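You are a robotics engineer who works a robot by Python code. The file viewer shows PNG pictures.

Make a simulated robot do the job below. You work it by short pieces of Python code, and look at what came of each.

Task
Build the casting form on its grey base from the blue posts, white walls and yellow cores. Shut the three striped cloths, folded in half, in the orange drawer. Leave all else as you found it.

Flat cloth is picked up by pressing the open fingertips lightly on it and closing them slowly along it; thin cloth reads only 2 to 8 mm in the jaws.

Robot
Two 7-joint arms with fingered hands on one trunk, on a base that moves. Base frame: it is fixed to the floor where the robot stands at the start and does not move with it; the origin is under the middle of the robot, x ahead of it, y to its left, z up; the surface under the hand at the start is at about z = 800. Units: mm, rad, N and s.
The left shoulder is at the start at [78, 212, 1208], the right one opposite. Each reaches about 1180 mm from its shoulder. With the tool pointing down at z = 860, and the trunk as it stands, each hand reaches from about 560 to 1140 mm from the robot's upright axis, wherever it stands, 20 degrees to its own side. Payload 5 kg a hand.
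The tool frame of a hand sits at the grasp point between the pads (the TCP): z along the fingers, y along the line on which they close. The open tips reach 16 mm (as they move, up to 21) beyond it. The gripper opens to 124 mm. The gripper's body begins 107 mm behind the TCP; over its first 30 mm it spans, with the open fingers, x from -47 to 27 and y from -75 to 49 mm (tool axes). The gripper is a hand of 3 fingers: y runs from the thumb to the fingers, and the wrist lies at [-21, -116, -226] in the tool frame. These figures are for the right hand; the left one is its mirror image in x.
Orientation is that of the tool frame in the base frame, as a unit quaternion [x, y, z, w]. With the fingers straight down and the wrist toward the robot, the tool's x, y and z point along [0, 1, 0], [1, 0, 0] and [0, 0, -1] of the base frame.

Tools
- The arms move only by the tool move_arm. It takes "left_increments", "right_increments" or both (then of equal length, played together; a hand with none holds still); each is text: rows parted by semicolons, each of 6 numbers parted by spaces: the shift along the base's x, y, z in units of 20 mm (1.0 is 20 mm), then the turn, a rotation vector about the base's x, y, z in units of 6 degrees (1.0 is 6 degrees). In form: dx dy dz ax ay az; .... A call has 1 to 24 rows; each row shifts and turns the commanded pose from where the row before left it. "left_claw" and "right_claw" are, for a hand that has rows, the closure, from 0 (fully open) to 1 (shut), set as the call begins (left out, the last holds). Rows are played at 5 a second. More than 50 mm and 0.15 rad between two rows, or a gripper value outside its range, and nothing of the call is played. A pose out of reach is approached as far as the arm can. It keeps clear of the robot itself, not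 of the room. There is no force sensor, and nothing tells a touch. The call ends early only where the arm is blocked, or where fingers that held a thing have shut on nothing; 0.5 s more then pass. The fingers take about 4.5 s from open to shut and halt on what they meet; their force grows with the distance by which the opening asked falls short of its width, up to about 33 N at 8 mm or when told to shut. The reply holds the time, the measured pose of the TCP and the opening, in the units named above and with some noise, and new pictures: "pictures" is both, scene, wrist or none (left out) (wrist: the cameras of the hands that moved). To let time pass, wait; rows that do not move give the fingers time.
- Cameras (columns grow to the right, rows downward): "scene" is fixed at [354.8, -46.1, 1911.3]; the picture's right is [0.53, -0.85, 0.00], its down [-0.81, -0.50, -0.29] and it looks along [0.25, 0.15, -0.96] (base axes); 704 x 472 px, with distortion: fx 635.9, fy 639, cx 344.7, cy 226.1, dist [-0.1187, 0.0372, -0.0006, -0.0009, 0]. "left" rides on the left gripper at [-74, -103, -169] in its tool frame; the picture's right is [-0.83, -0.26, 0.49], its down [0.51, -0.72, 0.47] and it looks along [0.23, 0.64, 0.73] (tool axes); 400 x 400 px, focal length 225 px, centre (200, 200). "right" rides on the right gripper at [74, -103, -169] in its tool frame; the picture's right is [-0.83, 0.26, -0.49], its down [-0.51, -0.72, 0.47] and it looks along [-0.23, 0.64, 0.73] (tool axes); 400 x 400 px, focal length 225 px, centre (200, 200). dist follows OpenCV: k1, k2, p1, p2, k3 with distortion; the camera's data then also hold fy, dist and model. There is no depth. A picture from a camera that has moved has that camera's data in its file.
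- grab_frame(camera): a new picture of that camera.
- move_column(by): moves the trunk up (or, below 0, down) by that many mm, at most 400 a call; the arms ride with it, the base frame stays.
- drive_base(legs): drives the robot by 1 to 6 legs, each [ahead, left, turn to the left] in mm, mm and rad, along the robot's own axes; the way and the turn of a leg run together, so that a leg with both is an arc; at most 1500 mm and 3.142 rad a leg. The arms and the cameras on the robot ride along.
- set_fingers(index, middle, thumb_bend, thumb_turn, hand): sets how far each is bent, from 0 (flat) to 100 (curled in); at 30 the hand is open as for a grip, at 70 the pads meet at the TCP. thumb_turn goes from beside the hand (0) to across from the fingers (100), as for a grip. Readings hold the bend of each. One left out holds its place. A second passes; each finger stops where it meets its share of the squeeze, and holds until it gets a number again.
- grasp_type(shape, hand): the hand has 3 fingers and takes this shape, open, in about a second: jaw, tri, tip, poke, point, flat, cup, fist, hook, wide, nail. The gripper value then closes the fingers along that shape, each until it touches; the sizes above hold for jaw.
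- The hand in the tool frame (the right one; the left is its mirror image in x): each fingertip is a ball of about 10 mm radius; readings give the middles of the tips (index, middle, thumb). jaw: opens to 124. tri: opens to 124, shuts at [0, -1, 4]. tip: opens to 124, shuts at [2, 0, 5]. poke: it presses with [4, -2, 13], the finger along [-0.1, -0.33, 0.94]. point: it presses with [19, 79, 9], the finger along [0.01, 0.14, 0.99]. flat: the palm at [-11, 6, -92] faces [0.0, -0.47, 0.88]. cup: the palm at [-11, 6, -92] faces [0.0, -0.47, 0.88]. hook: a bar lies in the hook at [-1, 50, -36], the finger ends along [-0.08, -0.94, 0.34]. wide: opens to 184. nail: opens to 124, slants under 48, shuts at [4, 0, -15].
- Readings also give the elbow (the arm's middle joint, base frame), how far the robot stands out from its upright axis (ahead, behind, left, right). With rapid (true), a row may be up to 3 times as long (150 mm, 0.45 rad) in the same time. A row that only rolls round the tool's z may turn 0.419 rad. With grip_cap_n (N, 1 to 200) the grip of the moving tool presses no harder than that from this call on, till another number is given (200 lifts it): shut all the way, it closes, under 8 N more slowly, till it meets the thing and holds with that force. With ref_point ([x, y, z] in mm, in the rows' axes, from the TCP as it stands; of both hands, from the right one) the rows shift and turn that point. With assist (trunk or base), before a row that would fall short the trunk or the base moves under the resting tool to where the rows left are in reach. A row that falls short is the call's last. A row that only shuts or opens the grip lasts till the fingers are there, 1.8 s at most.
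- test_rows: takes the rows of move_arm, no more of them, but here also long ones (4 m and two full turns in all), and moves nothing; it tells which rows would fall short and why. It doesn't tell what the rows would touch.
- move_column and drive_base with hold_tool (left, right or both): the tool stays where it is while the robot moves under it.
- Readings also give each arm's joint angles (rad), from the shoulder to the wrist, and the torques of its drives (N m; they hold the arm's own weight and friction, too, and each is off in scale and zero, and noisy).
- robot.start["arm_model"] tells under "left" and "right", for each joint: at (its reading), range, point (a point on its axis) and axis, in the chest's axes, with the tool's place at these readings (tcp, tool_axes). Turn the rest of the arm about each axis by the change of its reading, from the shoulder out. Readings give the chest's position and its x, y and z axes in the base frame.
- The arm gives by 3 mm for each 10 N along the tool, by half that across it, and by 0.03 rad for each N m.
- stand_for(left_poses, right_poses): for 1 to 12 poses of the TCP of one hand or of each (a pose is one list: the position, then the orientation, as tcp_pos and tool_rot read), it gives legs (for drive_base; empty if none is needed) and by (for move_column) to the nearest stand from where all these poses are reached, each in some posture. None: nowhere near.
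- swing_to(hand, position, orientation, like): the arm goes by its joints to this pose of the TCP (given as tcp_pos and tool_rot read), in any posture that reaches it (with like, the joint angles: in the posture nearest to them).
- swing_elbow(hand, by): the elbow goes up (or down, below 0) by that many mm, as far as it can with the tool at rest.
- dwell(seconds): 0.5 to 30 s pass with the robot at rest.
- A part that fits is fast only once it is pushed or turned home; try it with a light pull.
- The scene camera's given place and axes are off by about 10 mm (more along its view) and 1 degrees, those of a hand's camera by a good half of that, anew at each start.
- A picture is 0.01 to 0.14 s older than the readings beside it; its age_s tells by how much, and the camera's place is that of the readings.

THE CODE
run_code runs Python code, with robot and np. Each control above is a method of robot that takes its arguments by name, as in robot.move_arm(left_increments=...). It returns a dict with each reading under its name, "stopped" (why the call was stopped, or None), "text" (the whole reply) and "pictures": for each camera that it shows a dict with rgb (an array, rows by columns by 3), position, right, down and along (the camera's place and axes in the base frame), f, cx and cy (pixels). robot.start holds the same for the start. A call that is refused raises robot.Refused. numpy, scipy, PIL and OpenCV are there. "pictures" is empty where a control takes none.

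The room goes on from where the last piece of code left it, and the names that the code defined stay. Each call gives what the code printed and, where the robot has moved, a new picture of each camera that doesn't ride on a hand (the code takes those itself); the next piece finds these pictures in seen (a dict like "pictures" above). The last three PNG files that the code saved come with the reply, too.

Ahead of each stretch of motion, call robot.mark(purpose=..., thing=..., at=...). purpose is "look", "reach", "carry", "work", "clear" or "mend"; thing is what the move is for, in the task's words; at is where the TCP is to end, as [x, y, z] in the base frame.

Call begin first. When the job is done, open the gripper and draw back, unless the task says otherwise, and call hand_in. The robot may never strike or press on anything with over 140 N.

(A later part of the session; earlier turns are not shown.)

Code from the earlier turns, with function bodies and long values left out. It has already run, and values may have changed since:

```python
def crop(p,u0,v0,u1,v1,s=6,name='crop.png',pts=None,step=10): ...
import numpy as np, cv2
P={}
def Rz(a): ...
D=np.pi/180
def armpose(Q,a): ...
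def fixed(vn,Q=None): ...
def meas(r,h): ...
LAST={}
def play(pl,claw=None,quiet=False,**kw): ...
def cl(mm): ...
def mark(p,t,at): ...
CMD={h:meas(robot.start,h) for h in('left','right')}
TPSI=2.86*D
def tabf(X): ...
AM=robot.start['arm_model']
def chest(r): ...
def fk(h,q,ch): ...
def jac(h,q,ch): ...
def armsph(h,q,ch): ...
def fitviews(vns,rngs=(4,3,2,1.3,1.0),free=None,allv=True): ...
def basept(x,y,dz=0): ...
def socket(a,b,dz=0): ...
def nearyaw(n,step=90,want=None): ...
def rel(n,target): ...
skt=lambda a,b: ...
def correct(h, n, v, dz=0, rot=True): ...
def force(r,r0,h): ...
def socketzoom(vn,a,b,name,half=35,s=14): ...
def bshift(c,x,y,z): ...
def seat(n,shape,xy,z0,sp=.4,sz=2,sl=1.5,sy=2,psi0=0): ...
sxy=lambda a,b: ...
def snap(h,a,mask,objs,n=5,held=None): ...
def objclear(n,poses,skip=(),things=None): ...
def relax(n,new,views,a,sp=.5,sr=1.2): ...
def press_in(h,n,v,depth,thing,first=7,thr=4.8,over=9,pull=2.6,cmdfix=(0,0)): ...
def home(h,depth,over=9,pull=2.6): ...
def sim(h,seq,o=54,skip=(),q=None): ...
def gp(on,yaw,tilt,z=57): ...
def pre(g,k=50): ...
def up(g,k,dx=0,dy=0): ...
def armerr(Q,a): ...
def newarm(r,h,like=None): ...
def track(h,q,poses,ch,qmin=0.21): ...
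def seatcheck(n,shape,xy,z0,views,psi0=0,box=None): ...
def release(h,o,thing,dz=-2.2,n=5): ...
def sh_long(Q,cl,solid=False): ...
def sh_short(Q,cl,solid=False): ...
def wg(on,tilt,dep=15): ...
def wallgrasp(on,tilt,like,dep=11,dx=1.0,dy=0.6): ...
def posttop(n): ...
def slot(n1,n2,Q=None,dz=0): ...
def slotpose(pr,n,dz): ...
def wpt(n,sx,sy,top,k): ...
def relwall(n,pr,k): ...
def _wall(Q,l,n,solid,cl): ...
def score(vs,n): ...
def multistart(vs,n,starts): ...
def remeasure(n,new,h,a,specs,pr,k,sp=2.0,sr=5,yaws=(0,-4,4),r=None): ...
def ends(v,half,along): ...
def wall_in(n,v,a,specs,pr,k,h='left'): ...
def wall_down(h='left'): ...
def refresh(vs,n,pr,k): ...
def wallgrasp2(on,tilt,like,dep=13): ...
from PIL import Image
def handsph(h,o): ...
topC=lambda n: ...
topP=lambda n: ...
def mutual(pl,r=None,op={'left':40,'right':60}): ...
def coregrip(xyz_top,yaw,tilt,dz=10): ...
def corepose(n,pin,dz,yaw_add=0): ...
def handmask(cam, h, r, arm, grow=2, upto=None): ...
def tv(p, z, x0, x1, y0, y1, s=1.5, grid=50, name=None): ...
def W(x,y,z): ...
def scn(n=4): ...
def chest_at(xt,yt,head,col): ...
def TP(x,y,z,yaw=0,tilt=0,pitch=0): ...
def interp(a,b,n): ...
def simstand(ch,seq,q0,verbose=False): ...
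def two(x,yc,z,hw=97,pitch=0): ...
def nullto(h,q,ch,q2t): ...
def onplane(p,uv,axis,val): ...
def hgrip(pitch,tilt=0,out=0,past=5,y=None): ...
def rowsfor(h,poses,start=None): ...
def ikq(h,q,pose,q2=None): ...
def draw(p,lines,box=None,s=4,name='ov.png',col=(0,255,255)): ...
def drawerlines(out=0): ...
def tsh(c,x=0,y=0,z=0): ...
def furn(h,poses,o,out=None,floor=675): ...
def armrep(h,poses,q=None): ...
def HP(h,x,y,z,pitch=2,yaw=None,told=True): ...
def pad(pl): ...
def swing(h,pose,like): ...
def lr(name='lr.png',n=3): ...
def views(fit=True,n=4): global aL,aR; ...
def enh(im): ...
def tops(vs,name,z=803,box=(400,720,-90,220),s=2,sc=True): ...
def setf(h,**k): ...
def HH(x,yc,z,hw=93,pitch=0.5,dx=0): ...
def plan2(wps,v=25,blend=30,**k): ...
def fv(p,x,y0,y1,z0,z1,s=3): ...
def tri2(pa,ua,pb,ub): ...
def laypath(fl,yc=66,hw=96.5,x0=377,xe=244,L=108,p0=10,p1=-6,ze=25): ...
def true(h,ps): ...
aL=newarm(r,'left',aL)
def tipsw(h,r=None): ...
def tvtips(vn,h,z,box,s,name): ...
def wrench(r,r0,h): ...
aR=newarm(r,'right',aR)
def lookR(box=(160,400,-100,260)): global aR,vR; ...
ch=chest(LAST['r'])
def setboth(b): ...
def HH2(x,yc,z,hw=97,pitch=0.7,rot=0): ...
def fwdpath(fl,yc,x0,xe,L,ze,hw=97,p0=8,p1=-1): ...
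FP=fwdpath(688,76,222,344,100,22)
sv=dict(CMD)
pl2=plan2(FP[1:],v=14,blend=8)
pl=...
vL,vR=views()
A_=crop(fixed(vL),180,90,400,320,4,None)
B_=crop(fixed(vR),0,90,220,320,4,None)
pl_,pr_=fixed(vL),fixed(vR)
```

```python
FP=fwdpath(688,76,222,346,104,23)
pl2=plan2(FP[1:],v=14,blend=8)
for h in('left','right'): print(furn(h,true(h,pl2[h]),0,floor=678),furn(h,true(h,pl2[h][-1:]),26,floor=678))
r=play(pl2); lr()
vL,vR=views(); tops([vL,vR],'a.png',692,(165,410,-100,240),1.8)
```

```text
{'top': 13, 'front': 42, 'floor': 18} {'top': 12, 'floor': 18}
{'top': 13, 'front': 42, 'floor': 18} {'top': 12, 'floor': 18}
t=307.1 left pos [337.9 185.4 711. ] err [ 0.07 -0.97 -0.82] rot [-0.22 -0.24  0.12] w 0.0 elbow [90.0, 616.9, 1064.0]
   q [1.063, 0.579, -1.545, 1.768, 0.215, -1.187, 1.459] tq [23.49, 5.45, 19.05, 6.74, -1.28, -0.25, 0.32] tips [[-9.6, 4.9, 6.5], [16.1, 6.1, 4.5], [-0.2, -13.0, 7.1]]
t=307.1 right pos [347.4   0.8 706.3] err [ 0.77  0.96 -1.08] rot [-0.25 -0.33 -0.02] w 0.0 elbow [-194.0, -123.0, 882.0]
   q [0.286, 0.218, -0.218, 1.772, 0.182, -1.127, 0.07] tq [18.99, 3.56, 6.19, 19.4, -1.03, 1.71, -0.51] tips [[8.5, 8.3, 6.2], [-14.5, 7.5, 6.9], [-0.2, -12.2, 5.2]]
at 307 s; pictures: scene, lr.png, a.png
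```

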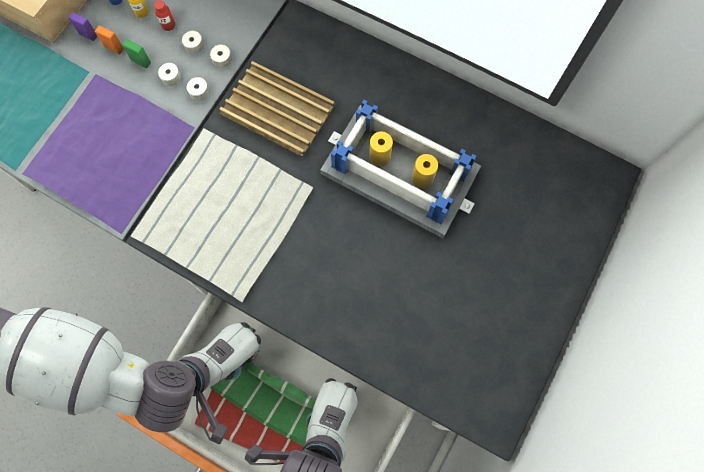

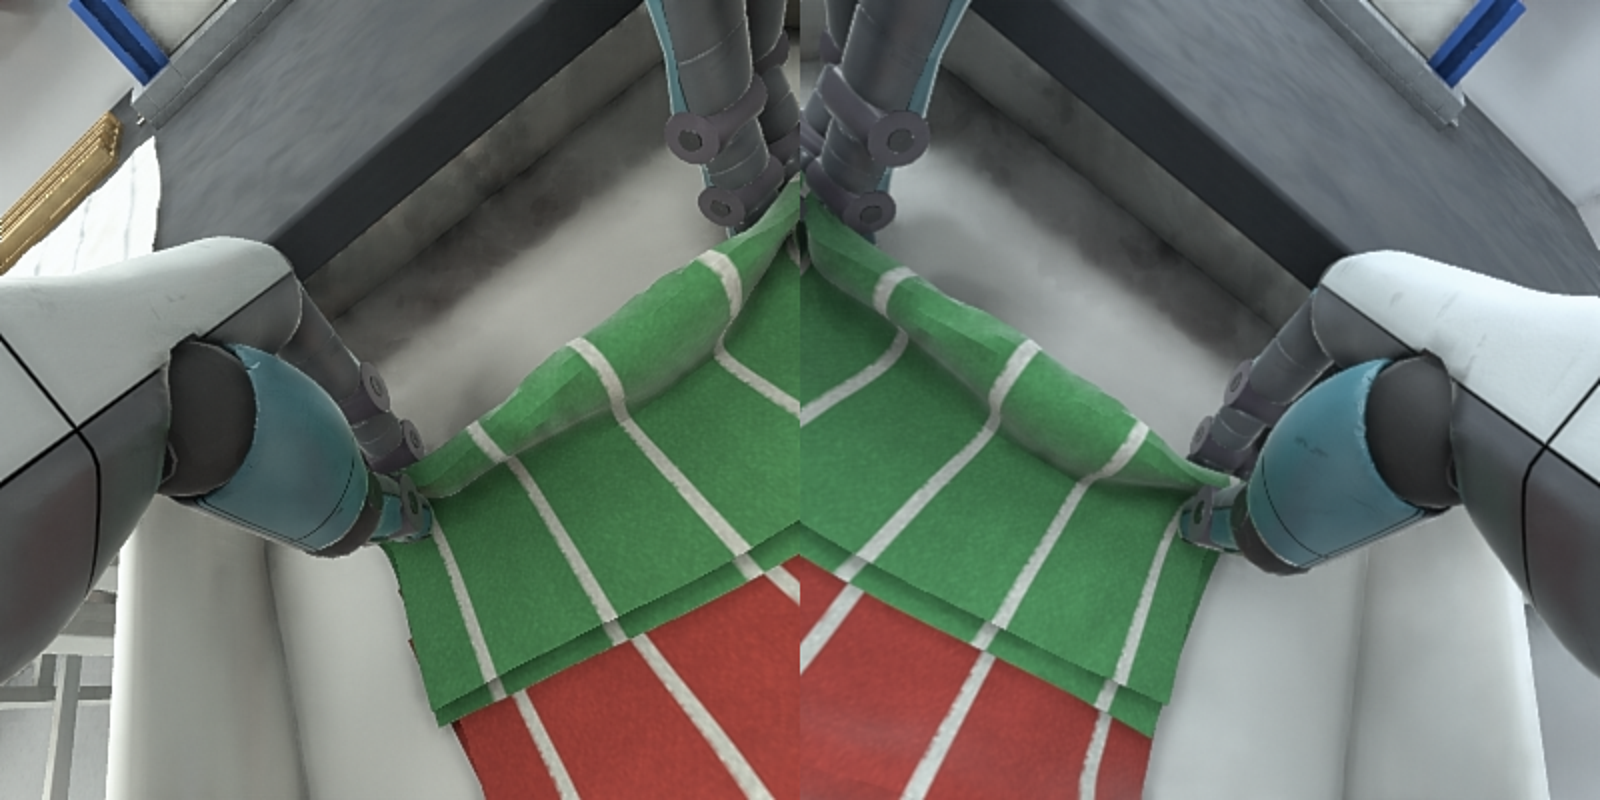

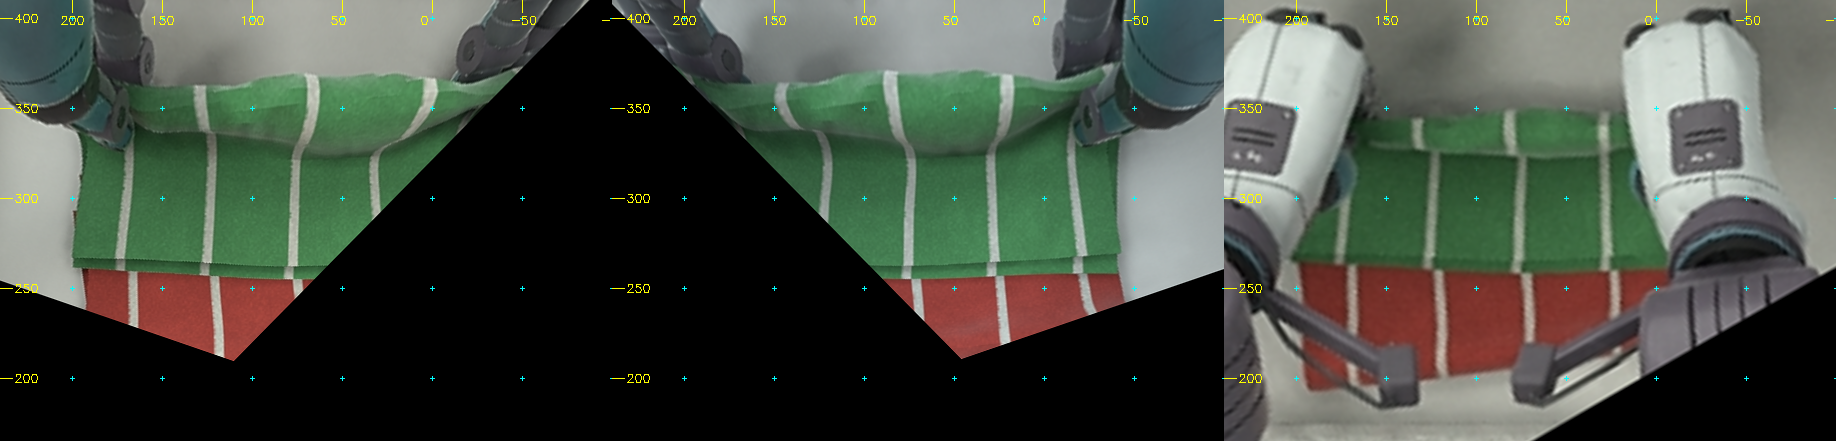

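```python
import inspect
mark('clear','green striped cloth',CMD['right'][0]+[0,0,100])
r=play({h:[CMD[h]]*4 for h in('left','right')},{'left':cl(26),'right':cl(26)})
lr()
print(r['left_grip_width'],r['right_grip_width'])
```

```text
t=309.5 left pos [338.  186.2 711.9] err [ 0.17 -0.17  0.08] rot [-0.15 -0.32  0.03] w 27.1 elbow [90.1, 617.9, 1064.1]
   q [1.063, 0.581, -1.545, 1.77, 0.215, -1.187, 1.457] tq [23.77, 3.7, 19.09, 7.64, -1.12, 0.33, 0.42] tips [[-8.6, 23.3, 5.2], [15.7, 23.0, 5.4], [-0.2, -23.7, 2.8]]
t=309.5 right pos [347.1  -0.  707.2] err [ 0.47  0.16 -0.18] rot [-0.4  -0.51 -0.02] w 28.4 elbow [-194.1, -123.2, 883.1]
   q [0.286, 0.22, -0.216, 1.775, 0.182, -1.127, 0.068] tq [18.57, 1.84, 4.58, 20.93, -0.46, 1.69, -0.15] tips [[8.8, 23.0, 4.4], [-16.1, 23.5, 5.8], [0.0, -24.6, 2.7]]
27.1 28.4
at 309 s; pictures: scene, lr.png
```

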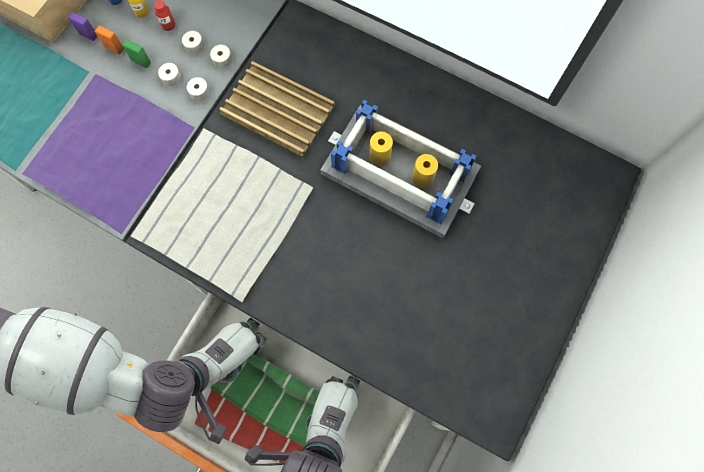

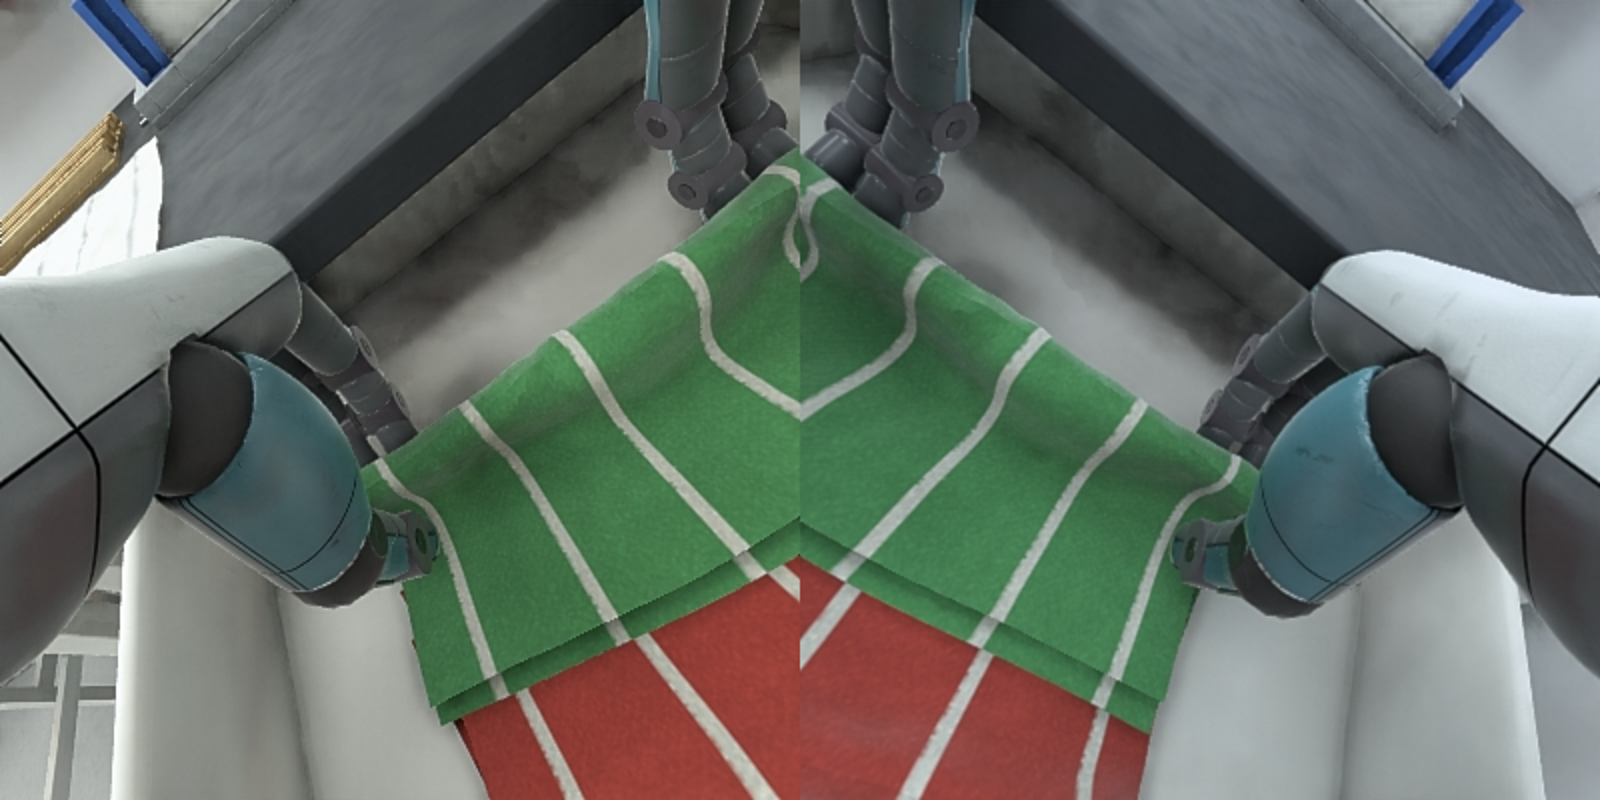

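```python
wps=[HH2(345,76,735,97,-0.5),HH2(343,78,790,97,0),HH2(345,84,845,97,0.5)]
pl=plan2(wps,v=22,blend=20)
for h in pl:
    print(h,furn(h,true(h,pl[h]),28)); armrep(h,pl[h])
print(len(pl['left']))
```

```text
left {'top': 10, 'floor': 30}
left wall 470 drawer 117 table 170 qlim 51 maxstep 0.04 ik 0 q [ 1.18  0.66 -1.48  2.01  0.35 -1.37  1.41] elbow [ 140.  644. 1116.]
right {'top': 10, 'floor': 30}
right wall 121 drawer 74 table 168 qlim 50 maxstep 0.04 ik 0 q [ 0.35  0.23 -0.2   2.01  0.21 -1.4   0.11] elbow [-169. -122.  889.]
8
at 309 s; pictures: none, as the robot has not moved
```

```python
mark('clear','green striped cloth',pl['right'][-1][0])
r=play(pl)
lr()
vL,vR=views()
tops([vL,vR],'t.png',z=695,box=(160,430,-110,270),s=1.6)
```

```text
t=311.5 left pos [335.6 194.7 845.1] err [-0.83  0.39 -0.72] rot [-0.    0.28  0.03] w 27.1 elbow [106.0, 650.0, 1114.0]
   q [1.173, 0.66, -1.468, 2.007, 0.347, -1.37, 1.405] tq [24.68, 3.39, 20.8, 6.69, -1.18, 0.32, 0.37] tips [[-8.6, 23.3, 5.2], [15.7, 23.0, 5.4], [-0.2, -23.7, 2.8]]
t=311.5 right pos [345.1   7.7 841.4] err [-0.13 -0.08  0.02] rot [-0.32  0.1  -0.18] w 28.4 elbow [-162.1, -130.0, 889.0]
   q [0.354, 0.23, -0.201, 2.009, 0.204, -1.408, 0.108] tq [20.55, 1.68, 4.69, 19.68, -0.41, 2.0, -0.27] tips [[8.8, 23.0, 4.4], [-16.1, 23.5, 5.8], [0.0, -24.6, 2.7]]
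at 311 s; pictures: scene, lr.png, t.png
```

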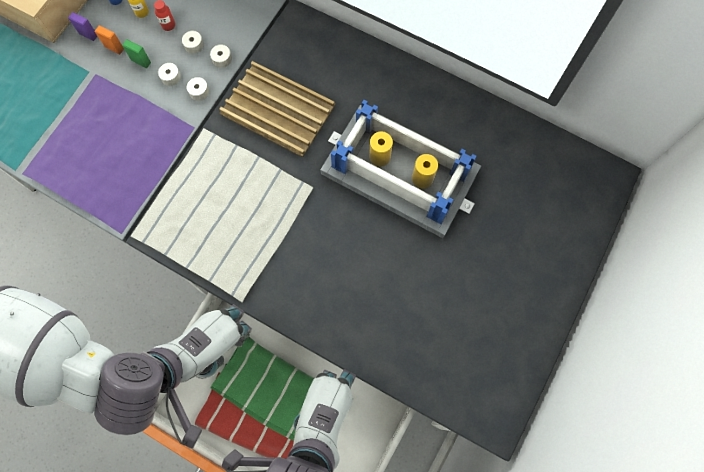

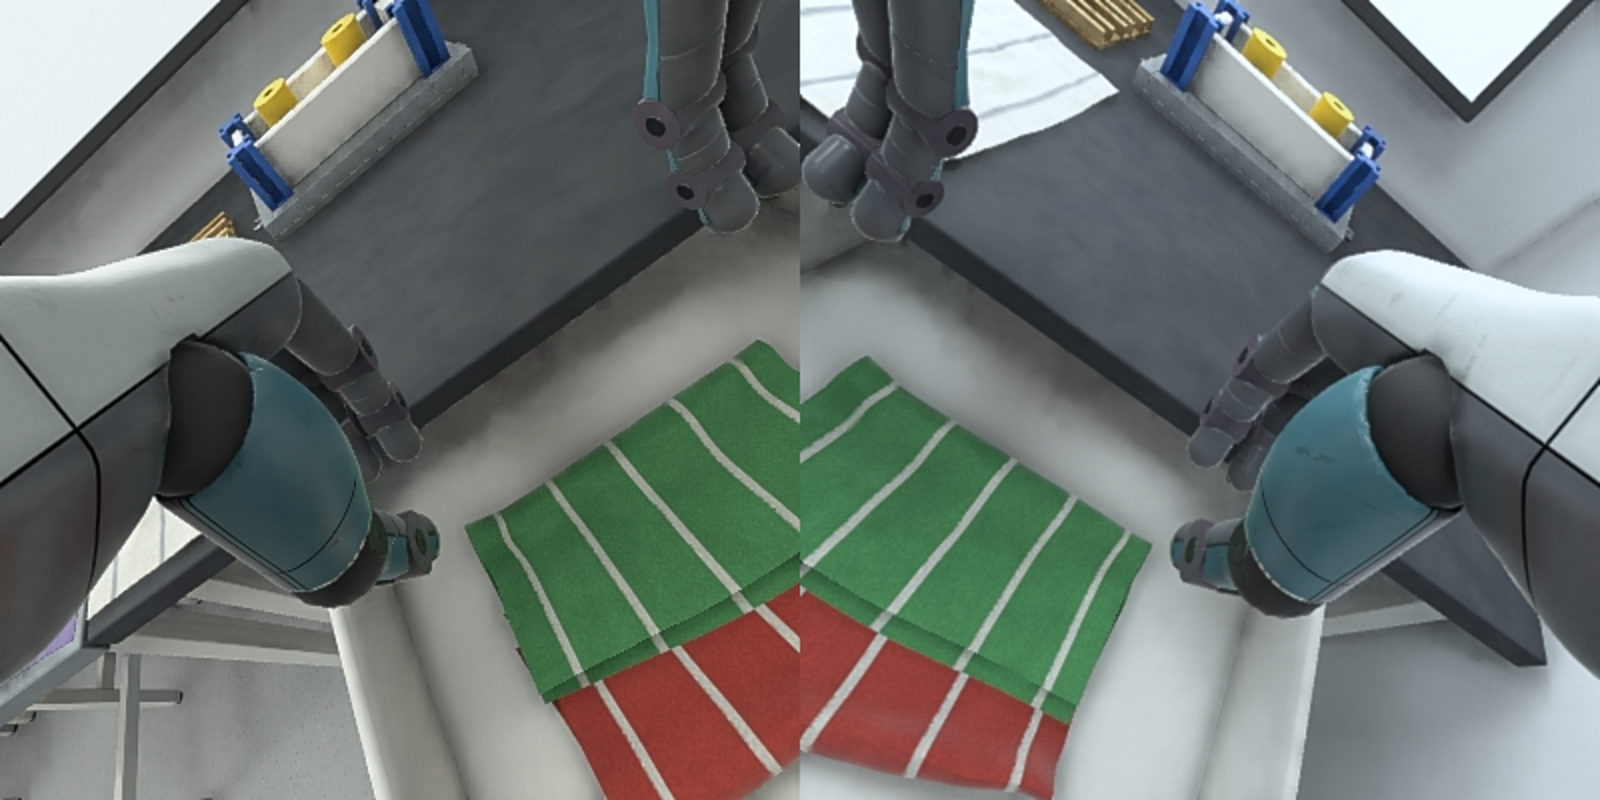

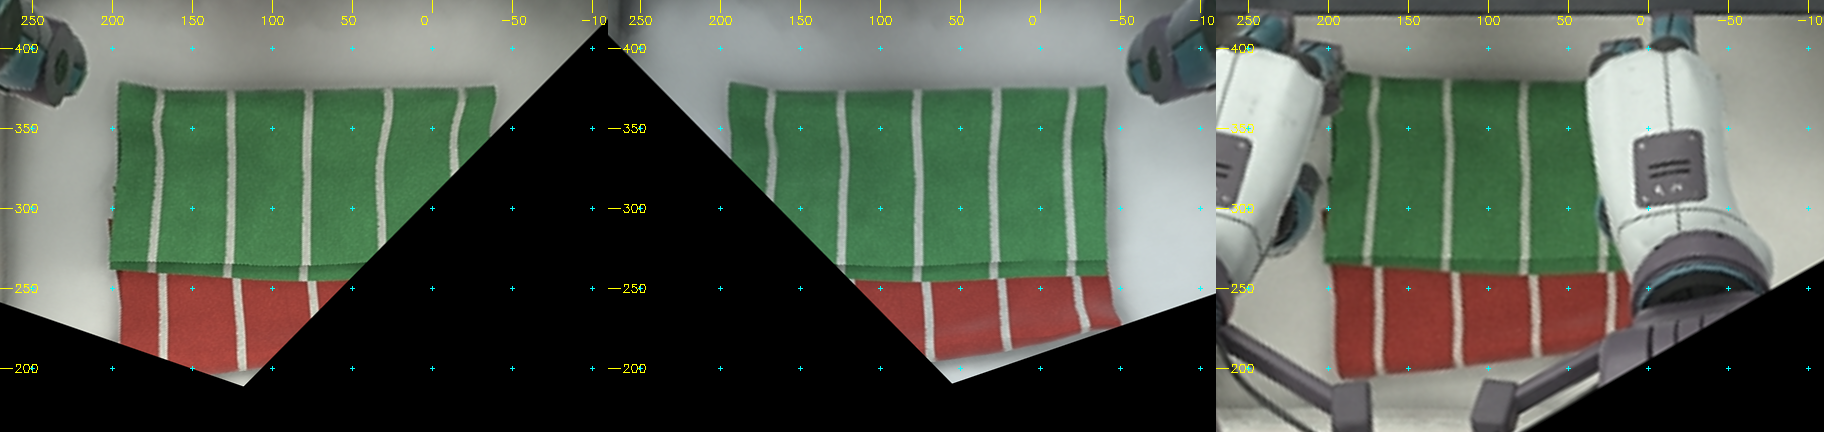

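```python
p=scn(6)
im=tv(p,802,400,780,150,520,2.4,50)
im2=tv(fixed(vR),802,400,780,150,520,2.4,50)
Image.fromarray(np.hstack([im,im2])).save('t.png')
wps=[HH2(420,170,872,97,0.7),HH2(530,310,865,96,0.7),HH2(556,332,845,96,0.7)]
pl=plan2(wps,v=40,blend=50)
for h in pl:
    print(h,furn(h,true(h,pl[h]),90)); armrep(h,pl[h])
print(len(pl['left']), mutual(pl,op={'left':90,'right':90}))
```

```text
left {'top': 29}
left wall 491 drawer 237 table 206 qlim 51 maxstep 0.08 ik 0 q [ 1.29  0.89 -1.41  1.55  0.72 -0.84  0.92] elbow [ 112.  731. 1191.]
right {'top': 29}
right wall 129 drawer 133 table 196 qlim 52 maxstep 0.16 ik 0 q [ 1.17  0.21 -1.19  1.31  0.42 -1.13  0.87] elbow [ 133. -115. 1075.]
10 [23, 23, 23, 23, 22, 22, 22, 21, 21, 21]
at 311 s; pictures: t.png
```

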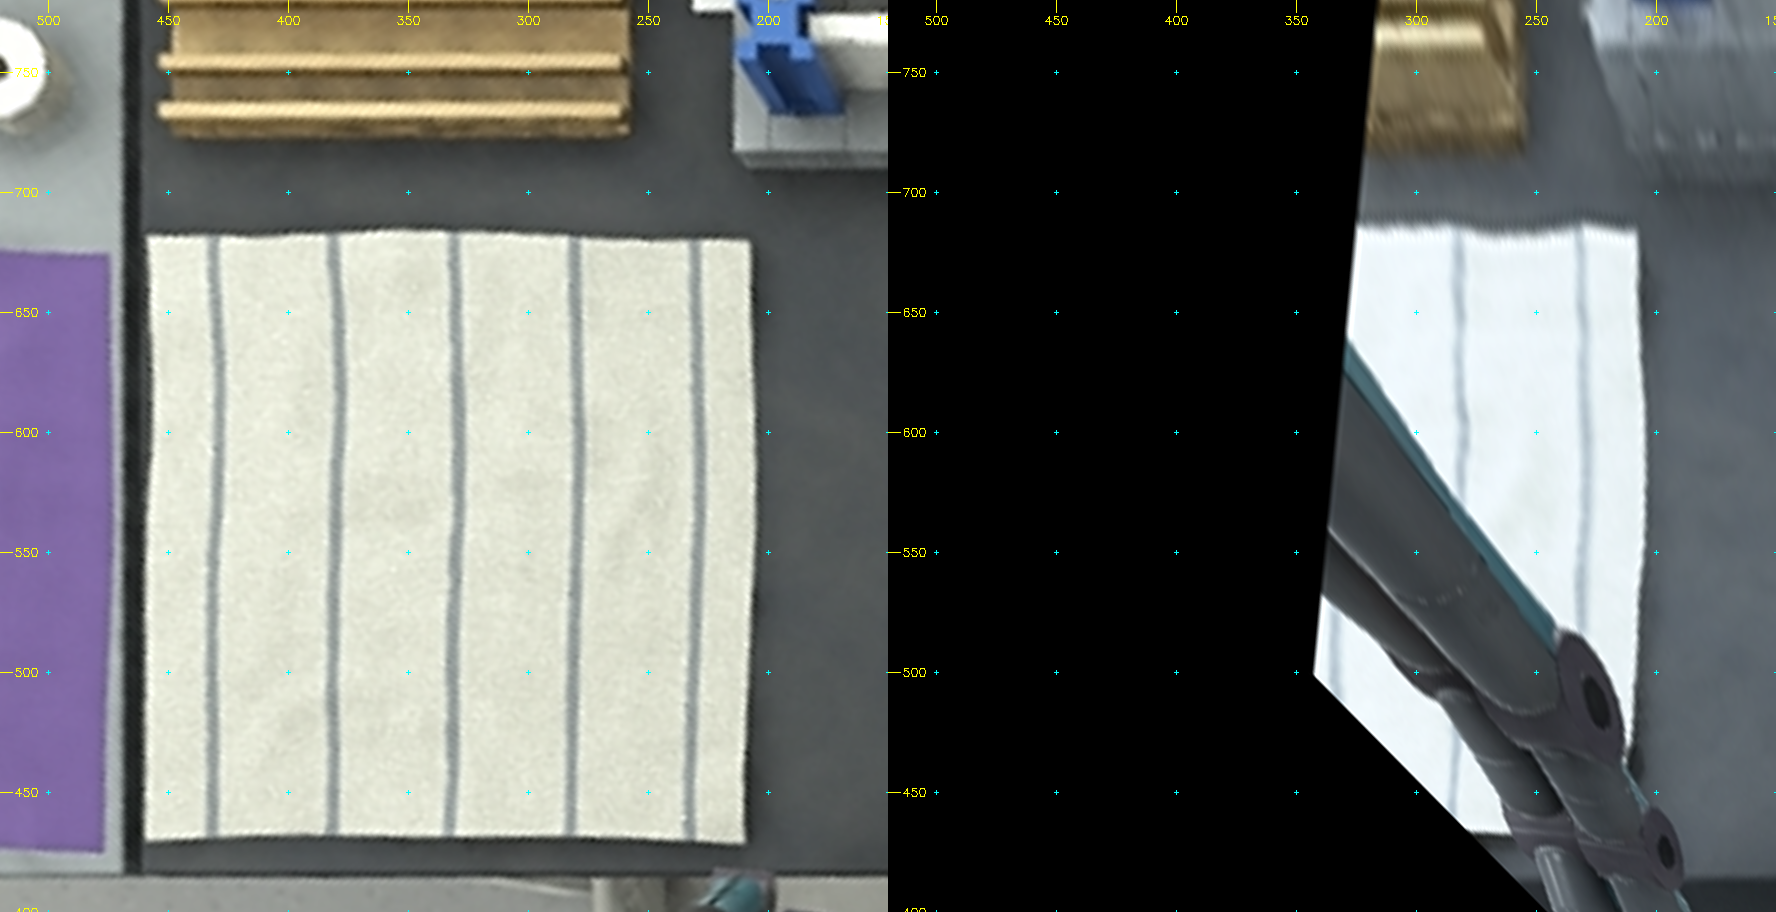

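```python
wps=[HH2(420,170,872,97,0.7),HH2(535,310,866,96.5,0.7),HH2(562,332,842,96.5,0.7)]
pl=plan2(wps,v=36,blend=50)
Q={}
for h in pl:
    Q[h]=armrep(h,pl[h])
sv=dict(CMD)
for h in pl: CMD[h]=pl[h][-1]
back=plan2([HH2(560,332,935,96.5),HH2(400,150,940,96.5),HH2(260,76,930,96.5,6),HH2(222,76,822,97,8)]+fwdpath(700,76,222,346,104,23),v=30,blend=40)
CMD.update(sv)
for h in pl: armrep(h,back[h],Q[h])
o=track('right',Q['right'],back['right'],ch)
print(np.array([np.r_[tabf(b[0]),tabf(e[1][3]),e[0][:3]] for b,e in zip(back['right'],o)]).round(2)[::2])
print(len(pl['left']))
```

```text
left wall 490 drawer 236 table 203 qlim 51 maxstep 0.08 ik 0 q [ 1.29  0.88 -1.41  1.53  0.72 -0.83  0.91] elbow [ 115.  727. 1189.]
right wall 129 drawer 133 table 195 qlim 52 maxstep 0.16 ik 0 q [ 1.19  0.21 -1.22  1.28  0.44 -1.11  0.89] elbow [ 140. -115. 1084.]
left wall 470 drawer 120 table 171 qlim 22 maxstep 0.08 ik 0 q [ 1.13  0.59 -1.61  1.79  0.25 -1.19  1.5 ] elbow [ 136.  614. 1084.]
right wall -168 drawer 116 table 169 qlim 20 maxstep 0.09 ik 0 q [ 0.87  0.81 -1.24  1.8   0.34 -0.92  1.  ] elbow [ -61. -355. 1070.]
[[ 561.91  239.04  851.66  142.11 -117.96 1088.18    1.21    0.22   -1.22]
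 [ 559.36  237.5   907.23  151.24 -129.53 1107.62    1.25    0.24   -1.19]
 [ 527.84  202.24  932.4   135.73 -175.81 1109.49    1.24    0.34   -1.17]
 [ 489.26  158.35  933.6   106.76 -226.38 1104.93    1.2     0.45   -1.16]
 [ 450.68  114.47  934.81   73.45 -274.1  1105.51    1.16    0.57   -1.15]
 [ 411.28   71.34  935.75   35.37 -319.24 1111.23    1.12    0.69   -1.13]
 [ 363.72   37.76  933.78   -9.82 -359.84 1117.94    1.06    0.81   -1.12]
 [ 312.15   10.5   930.1   -59.55 -395.48 1128.97    0.98    0.93   -1.11]
 [ 262.71  -13.44  914.82 -110.72 -423.71 1142.86    0.88    1.04   -1.12]
 [ 237.86  -17.25  862.9  -137.93 -425.07 1129.86    0.78    1.06   -1.16]
 [ 225.99  -17.46  808.21 -152.24 -417.61 1110.17    0.7     1.04   -1.19]
 [ 276.57  -17.46  779.24 -114.58 -396.63 1093.87    0.78    0.95   -1.2 ]
 [ 321.64  -17.46  742.43  -80.2  -371.81 1078.26    0.84    0.87   -1.22]
 [ 346.19  -17.46  719.38  -60.79 -355.6  1069.96    0.87    0.81   -1.24]]
11
at 311 s; pictures: none, as the robot has not moved
```

```python
def wallc(h,qs):
    S=np.vstack([armsph(h,qq,ch) for qq in qs]); Y=tabf(S[:,:3]); return round((Y[:,1]+328-S[:,3]).min())
def chain(h,a,wps,n=10):
    out=[]
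    for w in wps: out+=interp(a,w[h],n); a=w[h]
    return out
for xs,ys in [(480,250),(450,280),(420,300),(380,332),(400,280),(430,240),(350,332),(330,332),(350,300),(380,260)]:
    a=chain('right',pl['right'][-1],[HH2(560,332,935,96.5),HH2(xs,ys,935,96.5)])
    o=track('right',Q['right'],a,ch); c1=wallc('right',[q for q,_ in o]); q=o[-1][0]
    q2=nullto('right',q,ch,0.22)
    b=chain('right',a[-1],[HH2(260,90,930,96.5,6),HH2(222,76,822,97,8)]+fwdpath(700,76,222,346,104,23),6)
    o2=track('right',q2,b,ch); c2=wallc('right',[q for q,_ in o2])
    print((xs,ys),c1,c2,q[:3],q2[:3],'elbow',tabf(o[-1][1][3]).round(),tabf(fk('right',q2,ch)[2][3]).round(),'end',tabf(o2[-1][1][3]).round())
```

```text
(480, 250) 24 -59 [ 1.19  0.47 -1.16] [ 0.86  0.22 -0.67] elbow [ 102. -231. 1103.] [  39. -122.  979.] end [-159. -251.  942.]
(450, 280) 36 -75 [ 1.17  0.44 -1.18] [ 0.85  0.22 -0.73] elbow [ 102. -220. 1093.] [  34. -120.  975.] end [-152. -264.  952.]
(420, 300) 42 -83 [ 1.16  0.43 -1.2 ] [ 0.83  0.22 -0.77] elbow [ 100. -214. 1085.] [  26. -118.  968.] end [-148. -271.  957.]
(380, 332) 58 -101 [ 1.14  0.4  -1.23] [ 0.82  0.22 -0.86] elbow [  99. -198. 1073.] [  23. -115.  966.] end [-138. -287.  971.]
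(400, 280) 19 -56 [ 1.14  0.48 -1.2 ] [ 0.75  0.22 -0.7 ] elbow [  85. -237. 1084.] [  -2. -117.  950.] end [-160. -249.  941.]
(430, 240) -2 -29 [ 1.15  0.53 -1.17] [ 0.74  0.22 -0.6 ] elbow [  79. -258. 1096.] [  -3. -120.  950.] end [-170. -227.  927.]
(350, 332) 51 -93 [ 1.11  0.41 -1.24] [ 0.77  0.22 -0.85] elbow [  90. -205. 1067.] [   2. -114.  952.] end [-143. -280.  965.]
(330, 332) 48 -88 [ 1.1   0.42 -1.25] [ 0.73  0.22 -0.85] elbow [  84. -209. 1063.] [ -11. -113.  943.] end [-145. -276.  961.]
(350, 300) 23 -61 [ 1.11  0.48 -1.22] [ 0.7   0.22 -0.75] elbow [  77. -233. 1072.] [ -24. -114.  936.] end [-158. -253.  943.]
(380, 260) -3 -31 [ 1.12  0.54 -1.19] [ 0.68  0.22 -0.64] elbow [  69. -259. 1084.] [ -29. -116.  934.] end [-169. -228.  927.]
at 311 s; pictures: none, as the robot has not moved
```

```python
r=LAST['r']; ch0=chest(r); print(ch0)
bx,by,bh=r['robot x, y, heading']
def moved(dx,dy,dpsi):
    # rigid motion of the robot: shift in table axes + turn about its axis
    Rm=Rz(dpsi); c=np.array([bx,by,0]); t=W(dx,dy,0)
    return lambda X:(np.array(X)-c)@Rm.T+c+t, Rm
def wallc2(h,qs,c):
    S=np.vstack([armsph(h,qq,c) for qq in qs]); Y=tabf(S[:,:3]); return round((Y[:,1]+328-S[:,3]).min())
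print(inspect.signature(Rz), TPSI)
lim={h:np.array(AM[h]['range']) for h in('left','right')}
print(lim)
```

```text
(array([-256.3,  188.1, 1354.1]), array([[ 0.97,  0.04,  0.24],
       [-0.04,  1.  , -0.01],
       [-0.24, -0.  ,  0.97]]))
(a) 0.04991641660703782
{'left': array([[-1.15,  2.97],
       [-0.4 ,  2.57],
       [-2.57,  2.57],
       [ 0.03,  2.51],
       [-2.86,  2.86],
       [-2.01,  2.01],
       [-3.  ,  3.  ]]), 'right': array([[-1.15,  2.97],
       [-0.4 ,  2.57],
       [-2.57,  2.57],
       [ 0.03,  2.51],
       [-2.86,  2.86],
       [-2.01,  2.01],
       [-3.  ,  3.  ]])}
at 311 s; pictures: none, as the robot has not moved
```

```python
for dx,dy,dp in [(0,80,0),(0,110,0),(0,140,0),(0,170,0),(0,0,.25),(0,60,.2),(0,110,.09),(0,140,-.1)]:
  for yc in (76,120):
    f,Rm=moved(dx,dy,dp); c=(f(ch0[0]),Rm@ch0[1]); s=f'{(dx,dy,dp,yc)} '
    for h in('left','right'):
        st=(f(CMD[h][0]),Rm@CMD[h][1])
        a=chain(h,st,[HH2(535,320,866,96.5,0.7),HH2(562,332,812,96.5,0.7),HH2(560,332,935,96.5),HH2(400,190,940,96.5),HH2(260,yc+10,930,96.5,6),HH2(222,yc,822,97,8)]+fwdpath(700,yc,222,346,104,23),8)
        o=track(h,r[h+'_joint angles'],a,c); Qs=np.array([q for q,_ in o])
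        err=max(np.linalg.norm(fk(h,q,c)[0]-p_[0]) for q,p_ in zip(Qs,a))
        s+=f"| {h} wall {wallc2(h,Qs,c)} qlim {np.minimum(Qs-lim[h][:,0],lim[h][:,1]-Qs).min():.2f} err {err:.0f} q {Qs[-1][:3].round(2)} elb {tabf(o[-1][1][3]).round()} "
    print(s)
```

```text
(0, 80, 0, 76) | left wall 470 qlim 0.30 err 0 q [ 1.15  0.43 -1.62] elb [ 159.  623. 1070.] | right wall -75 qlim 0.21 err 0 q [ 0.5   0.75 -0.67] elb [-156. -250. 1002.] 
(0, 80, 0, 120) | left wall 514 qlim 0.24 err 0 q [ 1.14  0.52 -1.61] elb [ 148.  663. 1077.] | right wall -50 qlim 0.19 err 0 q [ 0.52  0.69 -0.71] elb [-144. -231.  988.] 
(0, 110, 0, 76) | left wall 470 qlim 0.29 err 0 q [ 1.15  0.37 -1.63] elb [ 165.  625. 1067.] | right wall -29 qlim 0.23 err 0 q [ 0.41  0.69 -0.5 ] elb [-179. -202.  982.] 
(0, 110, 0, 120) | left wall 514 qlim 0.28 err 0 q [ 1.15  0.46 -1.62] elb [ 156.  666. 1073.] | right wall -6 qlim 0.20 err 0 q [ 0.43  0.65 -0.55] elb [-169. -185.  970.] 
(0, 140, 0, 76) | left wall 470 qlim 0.27 err 0 q [ 1.16  0.31 -1.63] elb [ 170.  627. 1064.] | right wall 23 qlim 0.26 err 0 q [ 0.36  0.64 -0.35] elb [-194. -154.  964.] 
(0, 140, 0, 120) | left wall 514 qlim 0.30 err 0 q [ 1.15  0.4  -1.63] elb [ 163.  668. 1069.] | right wall 41 qlim 0.22 err 0 q [ 0.37  0.6  -0.41] elb [-187. -139.  955.] 
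(0, 170, 0, 76) | left wall 470 qlim 0.26 err 0 q [ 1.16  0.25 -1.63] elb [ 173.  628. 1062.] | right wall 75 qlim 0.29 err 0 q [ 0.32  0.59 -0.23] elb [-203. -106.  951.] 
(0, 170, 0, 120) | left wall 514 qlim 0.28 err 0 q [ 1.16  0.34 -1.63] elb [ 168.  670. 1065.] | right wall 91 qlim 0.24 err 0 q [ 0.33  0.56 -0.28] elb [-199.  -92.  943.] 
(0, 0, 0.25, 76) | left wall 470 qlim 0.31 err 0 q [ 1.17  0.35 -1.66] elb [  81.  601. 1069.] | right wall -56 qlim 0.07 err 0 q [ 0.15  0.57 -0.21] elb [-158. -252.  941.] 
(0, 0, 0.25, 120) | left wall 514 qlim 0.27 err 0 q [ 1.16  0.43 -1.65] elb [  65.  637. 1075.] | right wall -33 qlim 0.07 err 0 q [ 0.19  0.54 -0.3 ] elb [-143. -235.  933.] 
(0, 60, 0.2, 76) | left wall 470 qlim 0.36 err 0 q [ 1.17  0.28 -1.66] elb [ 110.  613. 1064.] | right wall 14 qlim 0.11 err 0 q [ 0.14  0.52 -0.09] elb [-188. -179.  931.] 
(0, 60, 0.2, 120) | left wall 514 qlim 0.30 err 0 q [ 1.16  0.37 -1.65] elb [  98.  651. 1069.] | right wall 34 qlim 0.09 err 0 q [ 0.17  0.49 -0.17] elb [-177. -166.  924.] 
(0, 110, 0.09, 76) | left wall 470 qlim 0.32 err 0 q [ 1.16  0.28 -1.65] elb [ 146.  622. 1063.] | right wall 31 qlim 0.19 err 0 q [ 0.24  0.57 -0.19] elb [-195. -154.  943.] 
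(0, 110, 0.09, 120) | left wall 514 qlim 0.32 err 0 q [ 1.16  0.37 -1.64] elb [ 136.  663. 1068.] | right wall 49 qlim 0.16 err 0 q [ 0.26  0.54 -0.26] elb [-186. -139.  935.] 
(0, 140, -0.1, 76) | left wall 470 qlim 0.24 err 0 q [ 1.15  0.41 -1.61] elb [ 192.  628. 1068.] | right wall -33 qlim 0.30 err 0 q [ 0.62  0.76 -0.78] elb [-171. -208. 1021.] 
(0, 140, -0.1, 120) | left wall 514 qlim 0.27 err 0 q [ 1.14  0.49 -1.6 ] elb [ 185.  670. 1074.] | right wall -14 qlim 0.26 err 0 q [ 0.63  0.71 -0.8 ] elb [-162. -191. 1007.]
at 311 s; pictures: none, as the robot has not moved
```

```python
a_=np.pi/2+TPSI-bh; leg=[165*np.cos(a_),165*np.sin(a_),0.0]; print(leg)
mark('reach','white striped cloth',HH2(564,332,812,96.5)['right'][0])
r=robot.drive_base(legs=[[float(x) for x in leg]]); LAST['r']=r
print(r['stopped'],r['time_s'],r['robot x, y, heading'],tabf(r['left_tcp_pos']),tabf(r['right_tcp_pos']))
for h in('left','right'): CMD[h]=meas(r,h)
ch=chest(r)
lr()
```

```text
[np.float64(-14.487528829805397), np.float64(164.36274367509677), 0.0]
None 313.9 [-278.7, 351.4, -0.042] [346.45 343.14 845.3 ] [346.04 156.53 841.4 ]
at 314 s; pictures: scene, lr.png
```

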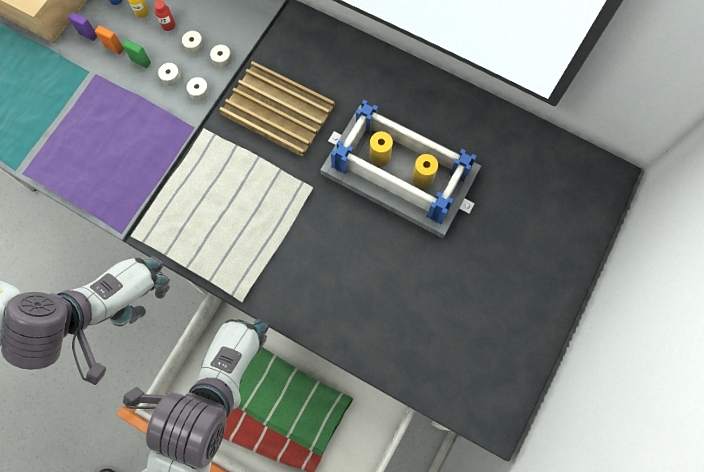

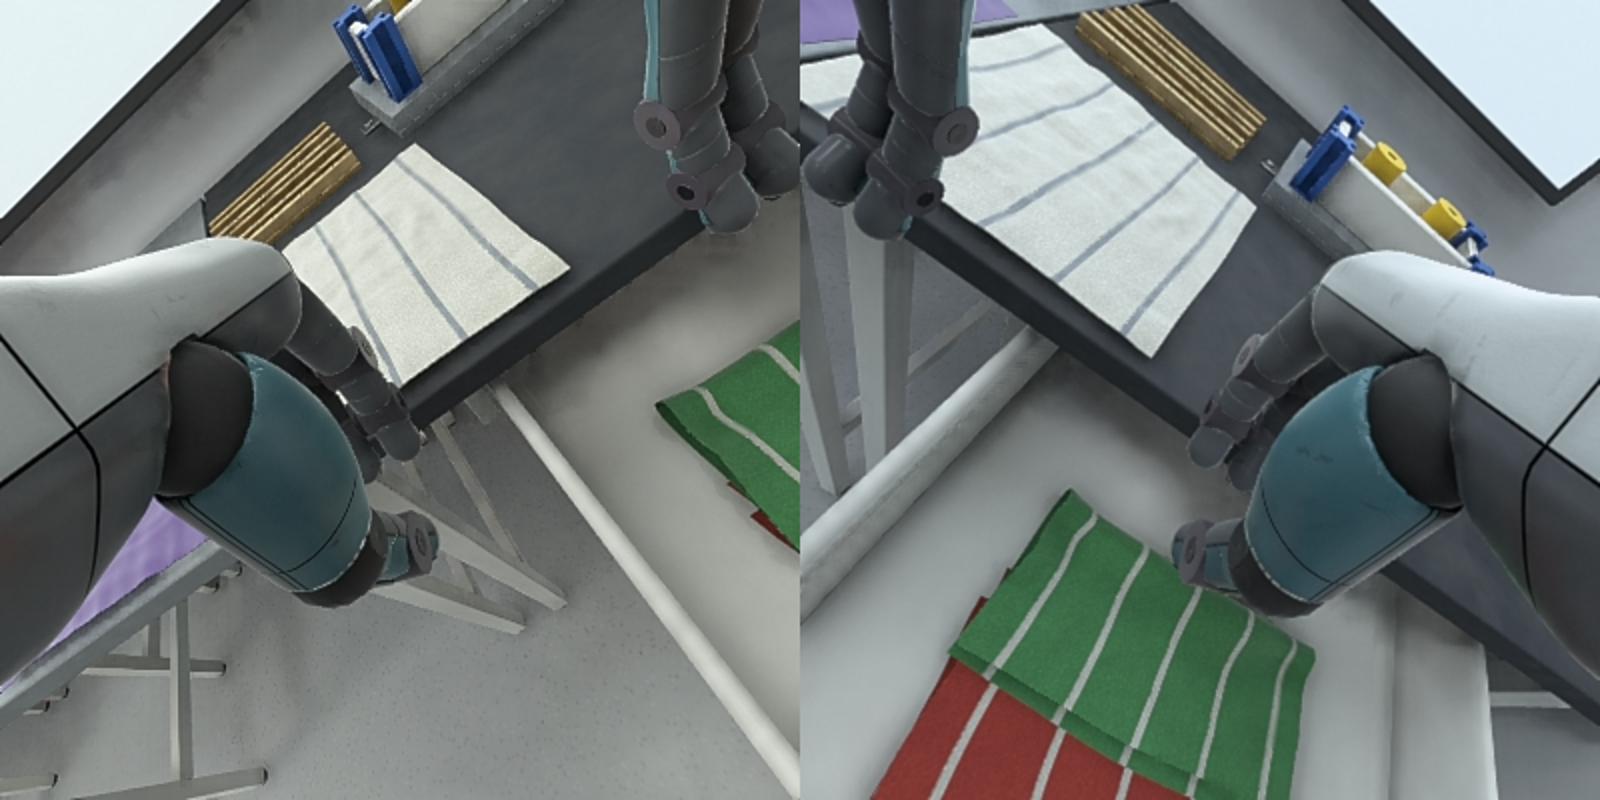

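```python
vL0,vR0=vL,vR
print(armerr(P,aL)[0],armerr(P,aR)[0])
vL,vR=views()
vL1,vR1=vL,vR
print(armerr(P,aL)[0],armerr(P,aR)[0])
tops([vL,vR],'t.png',z=802,box=(400,760,150,500),s=1.7)
A=fixed(vL0)['rgb'].astype(np.uint8);B=fixed(vR0)['rgb'].astype(np.uint8);C=fixed(vR1)['rgb'].astype(np.uint8);E_=fixed(vL1)['rgb'].astype(np.uint8)
crop(fixed(vR1),0,220,280,400,s=5,name='c1.png',step=20)
crop(fixed(vL0),220,150,400,400,s=4,name='c0.png',step=20)
```

```text
[-0.9   3.68 -0.82] [-0.02 -3.55  3.62]
[-0.9   3.68 -0.82] [-0.02 -3.55  3.62]
at 314 s; pictures: t.png, c1.png, c0.png
```

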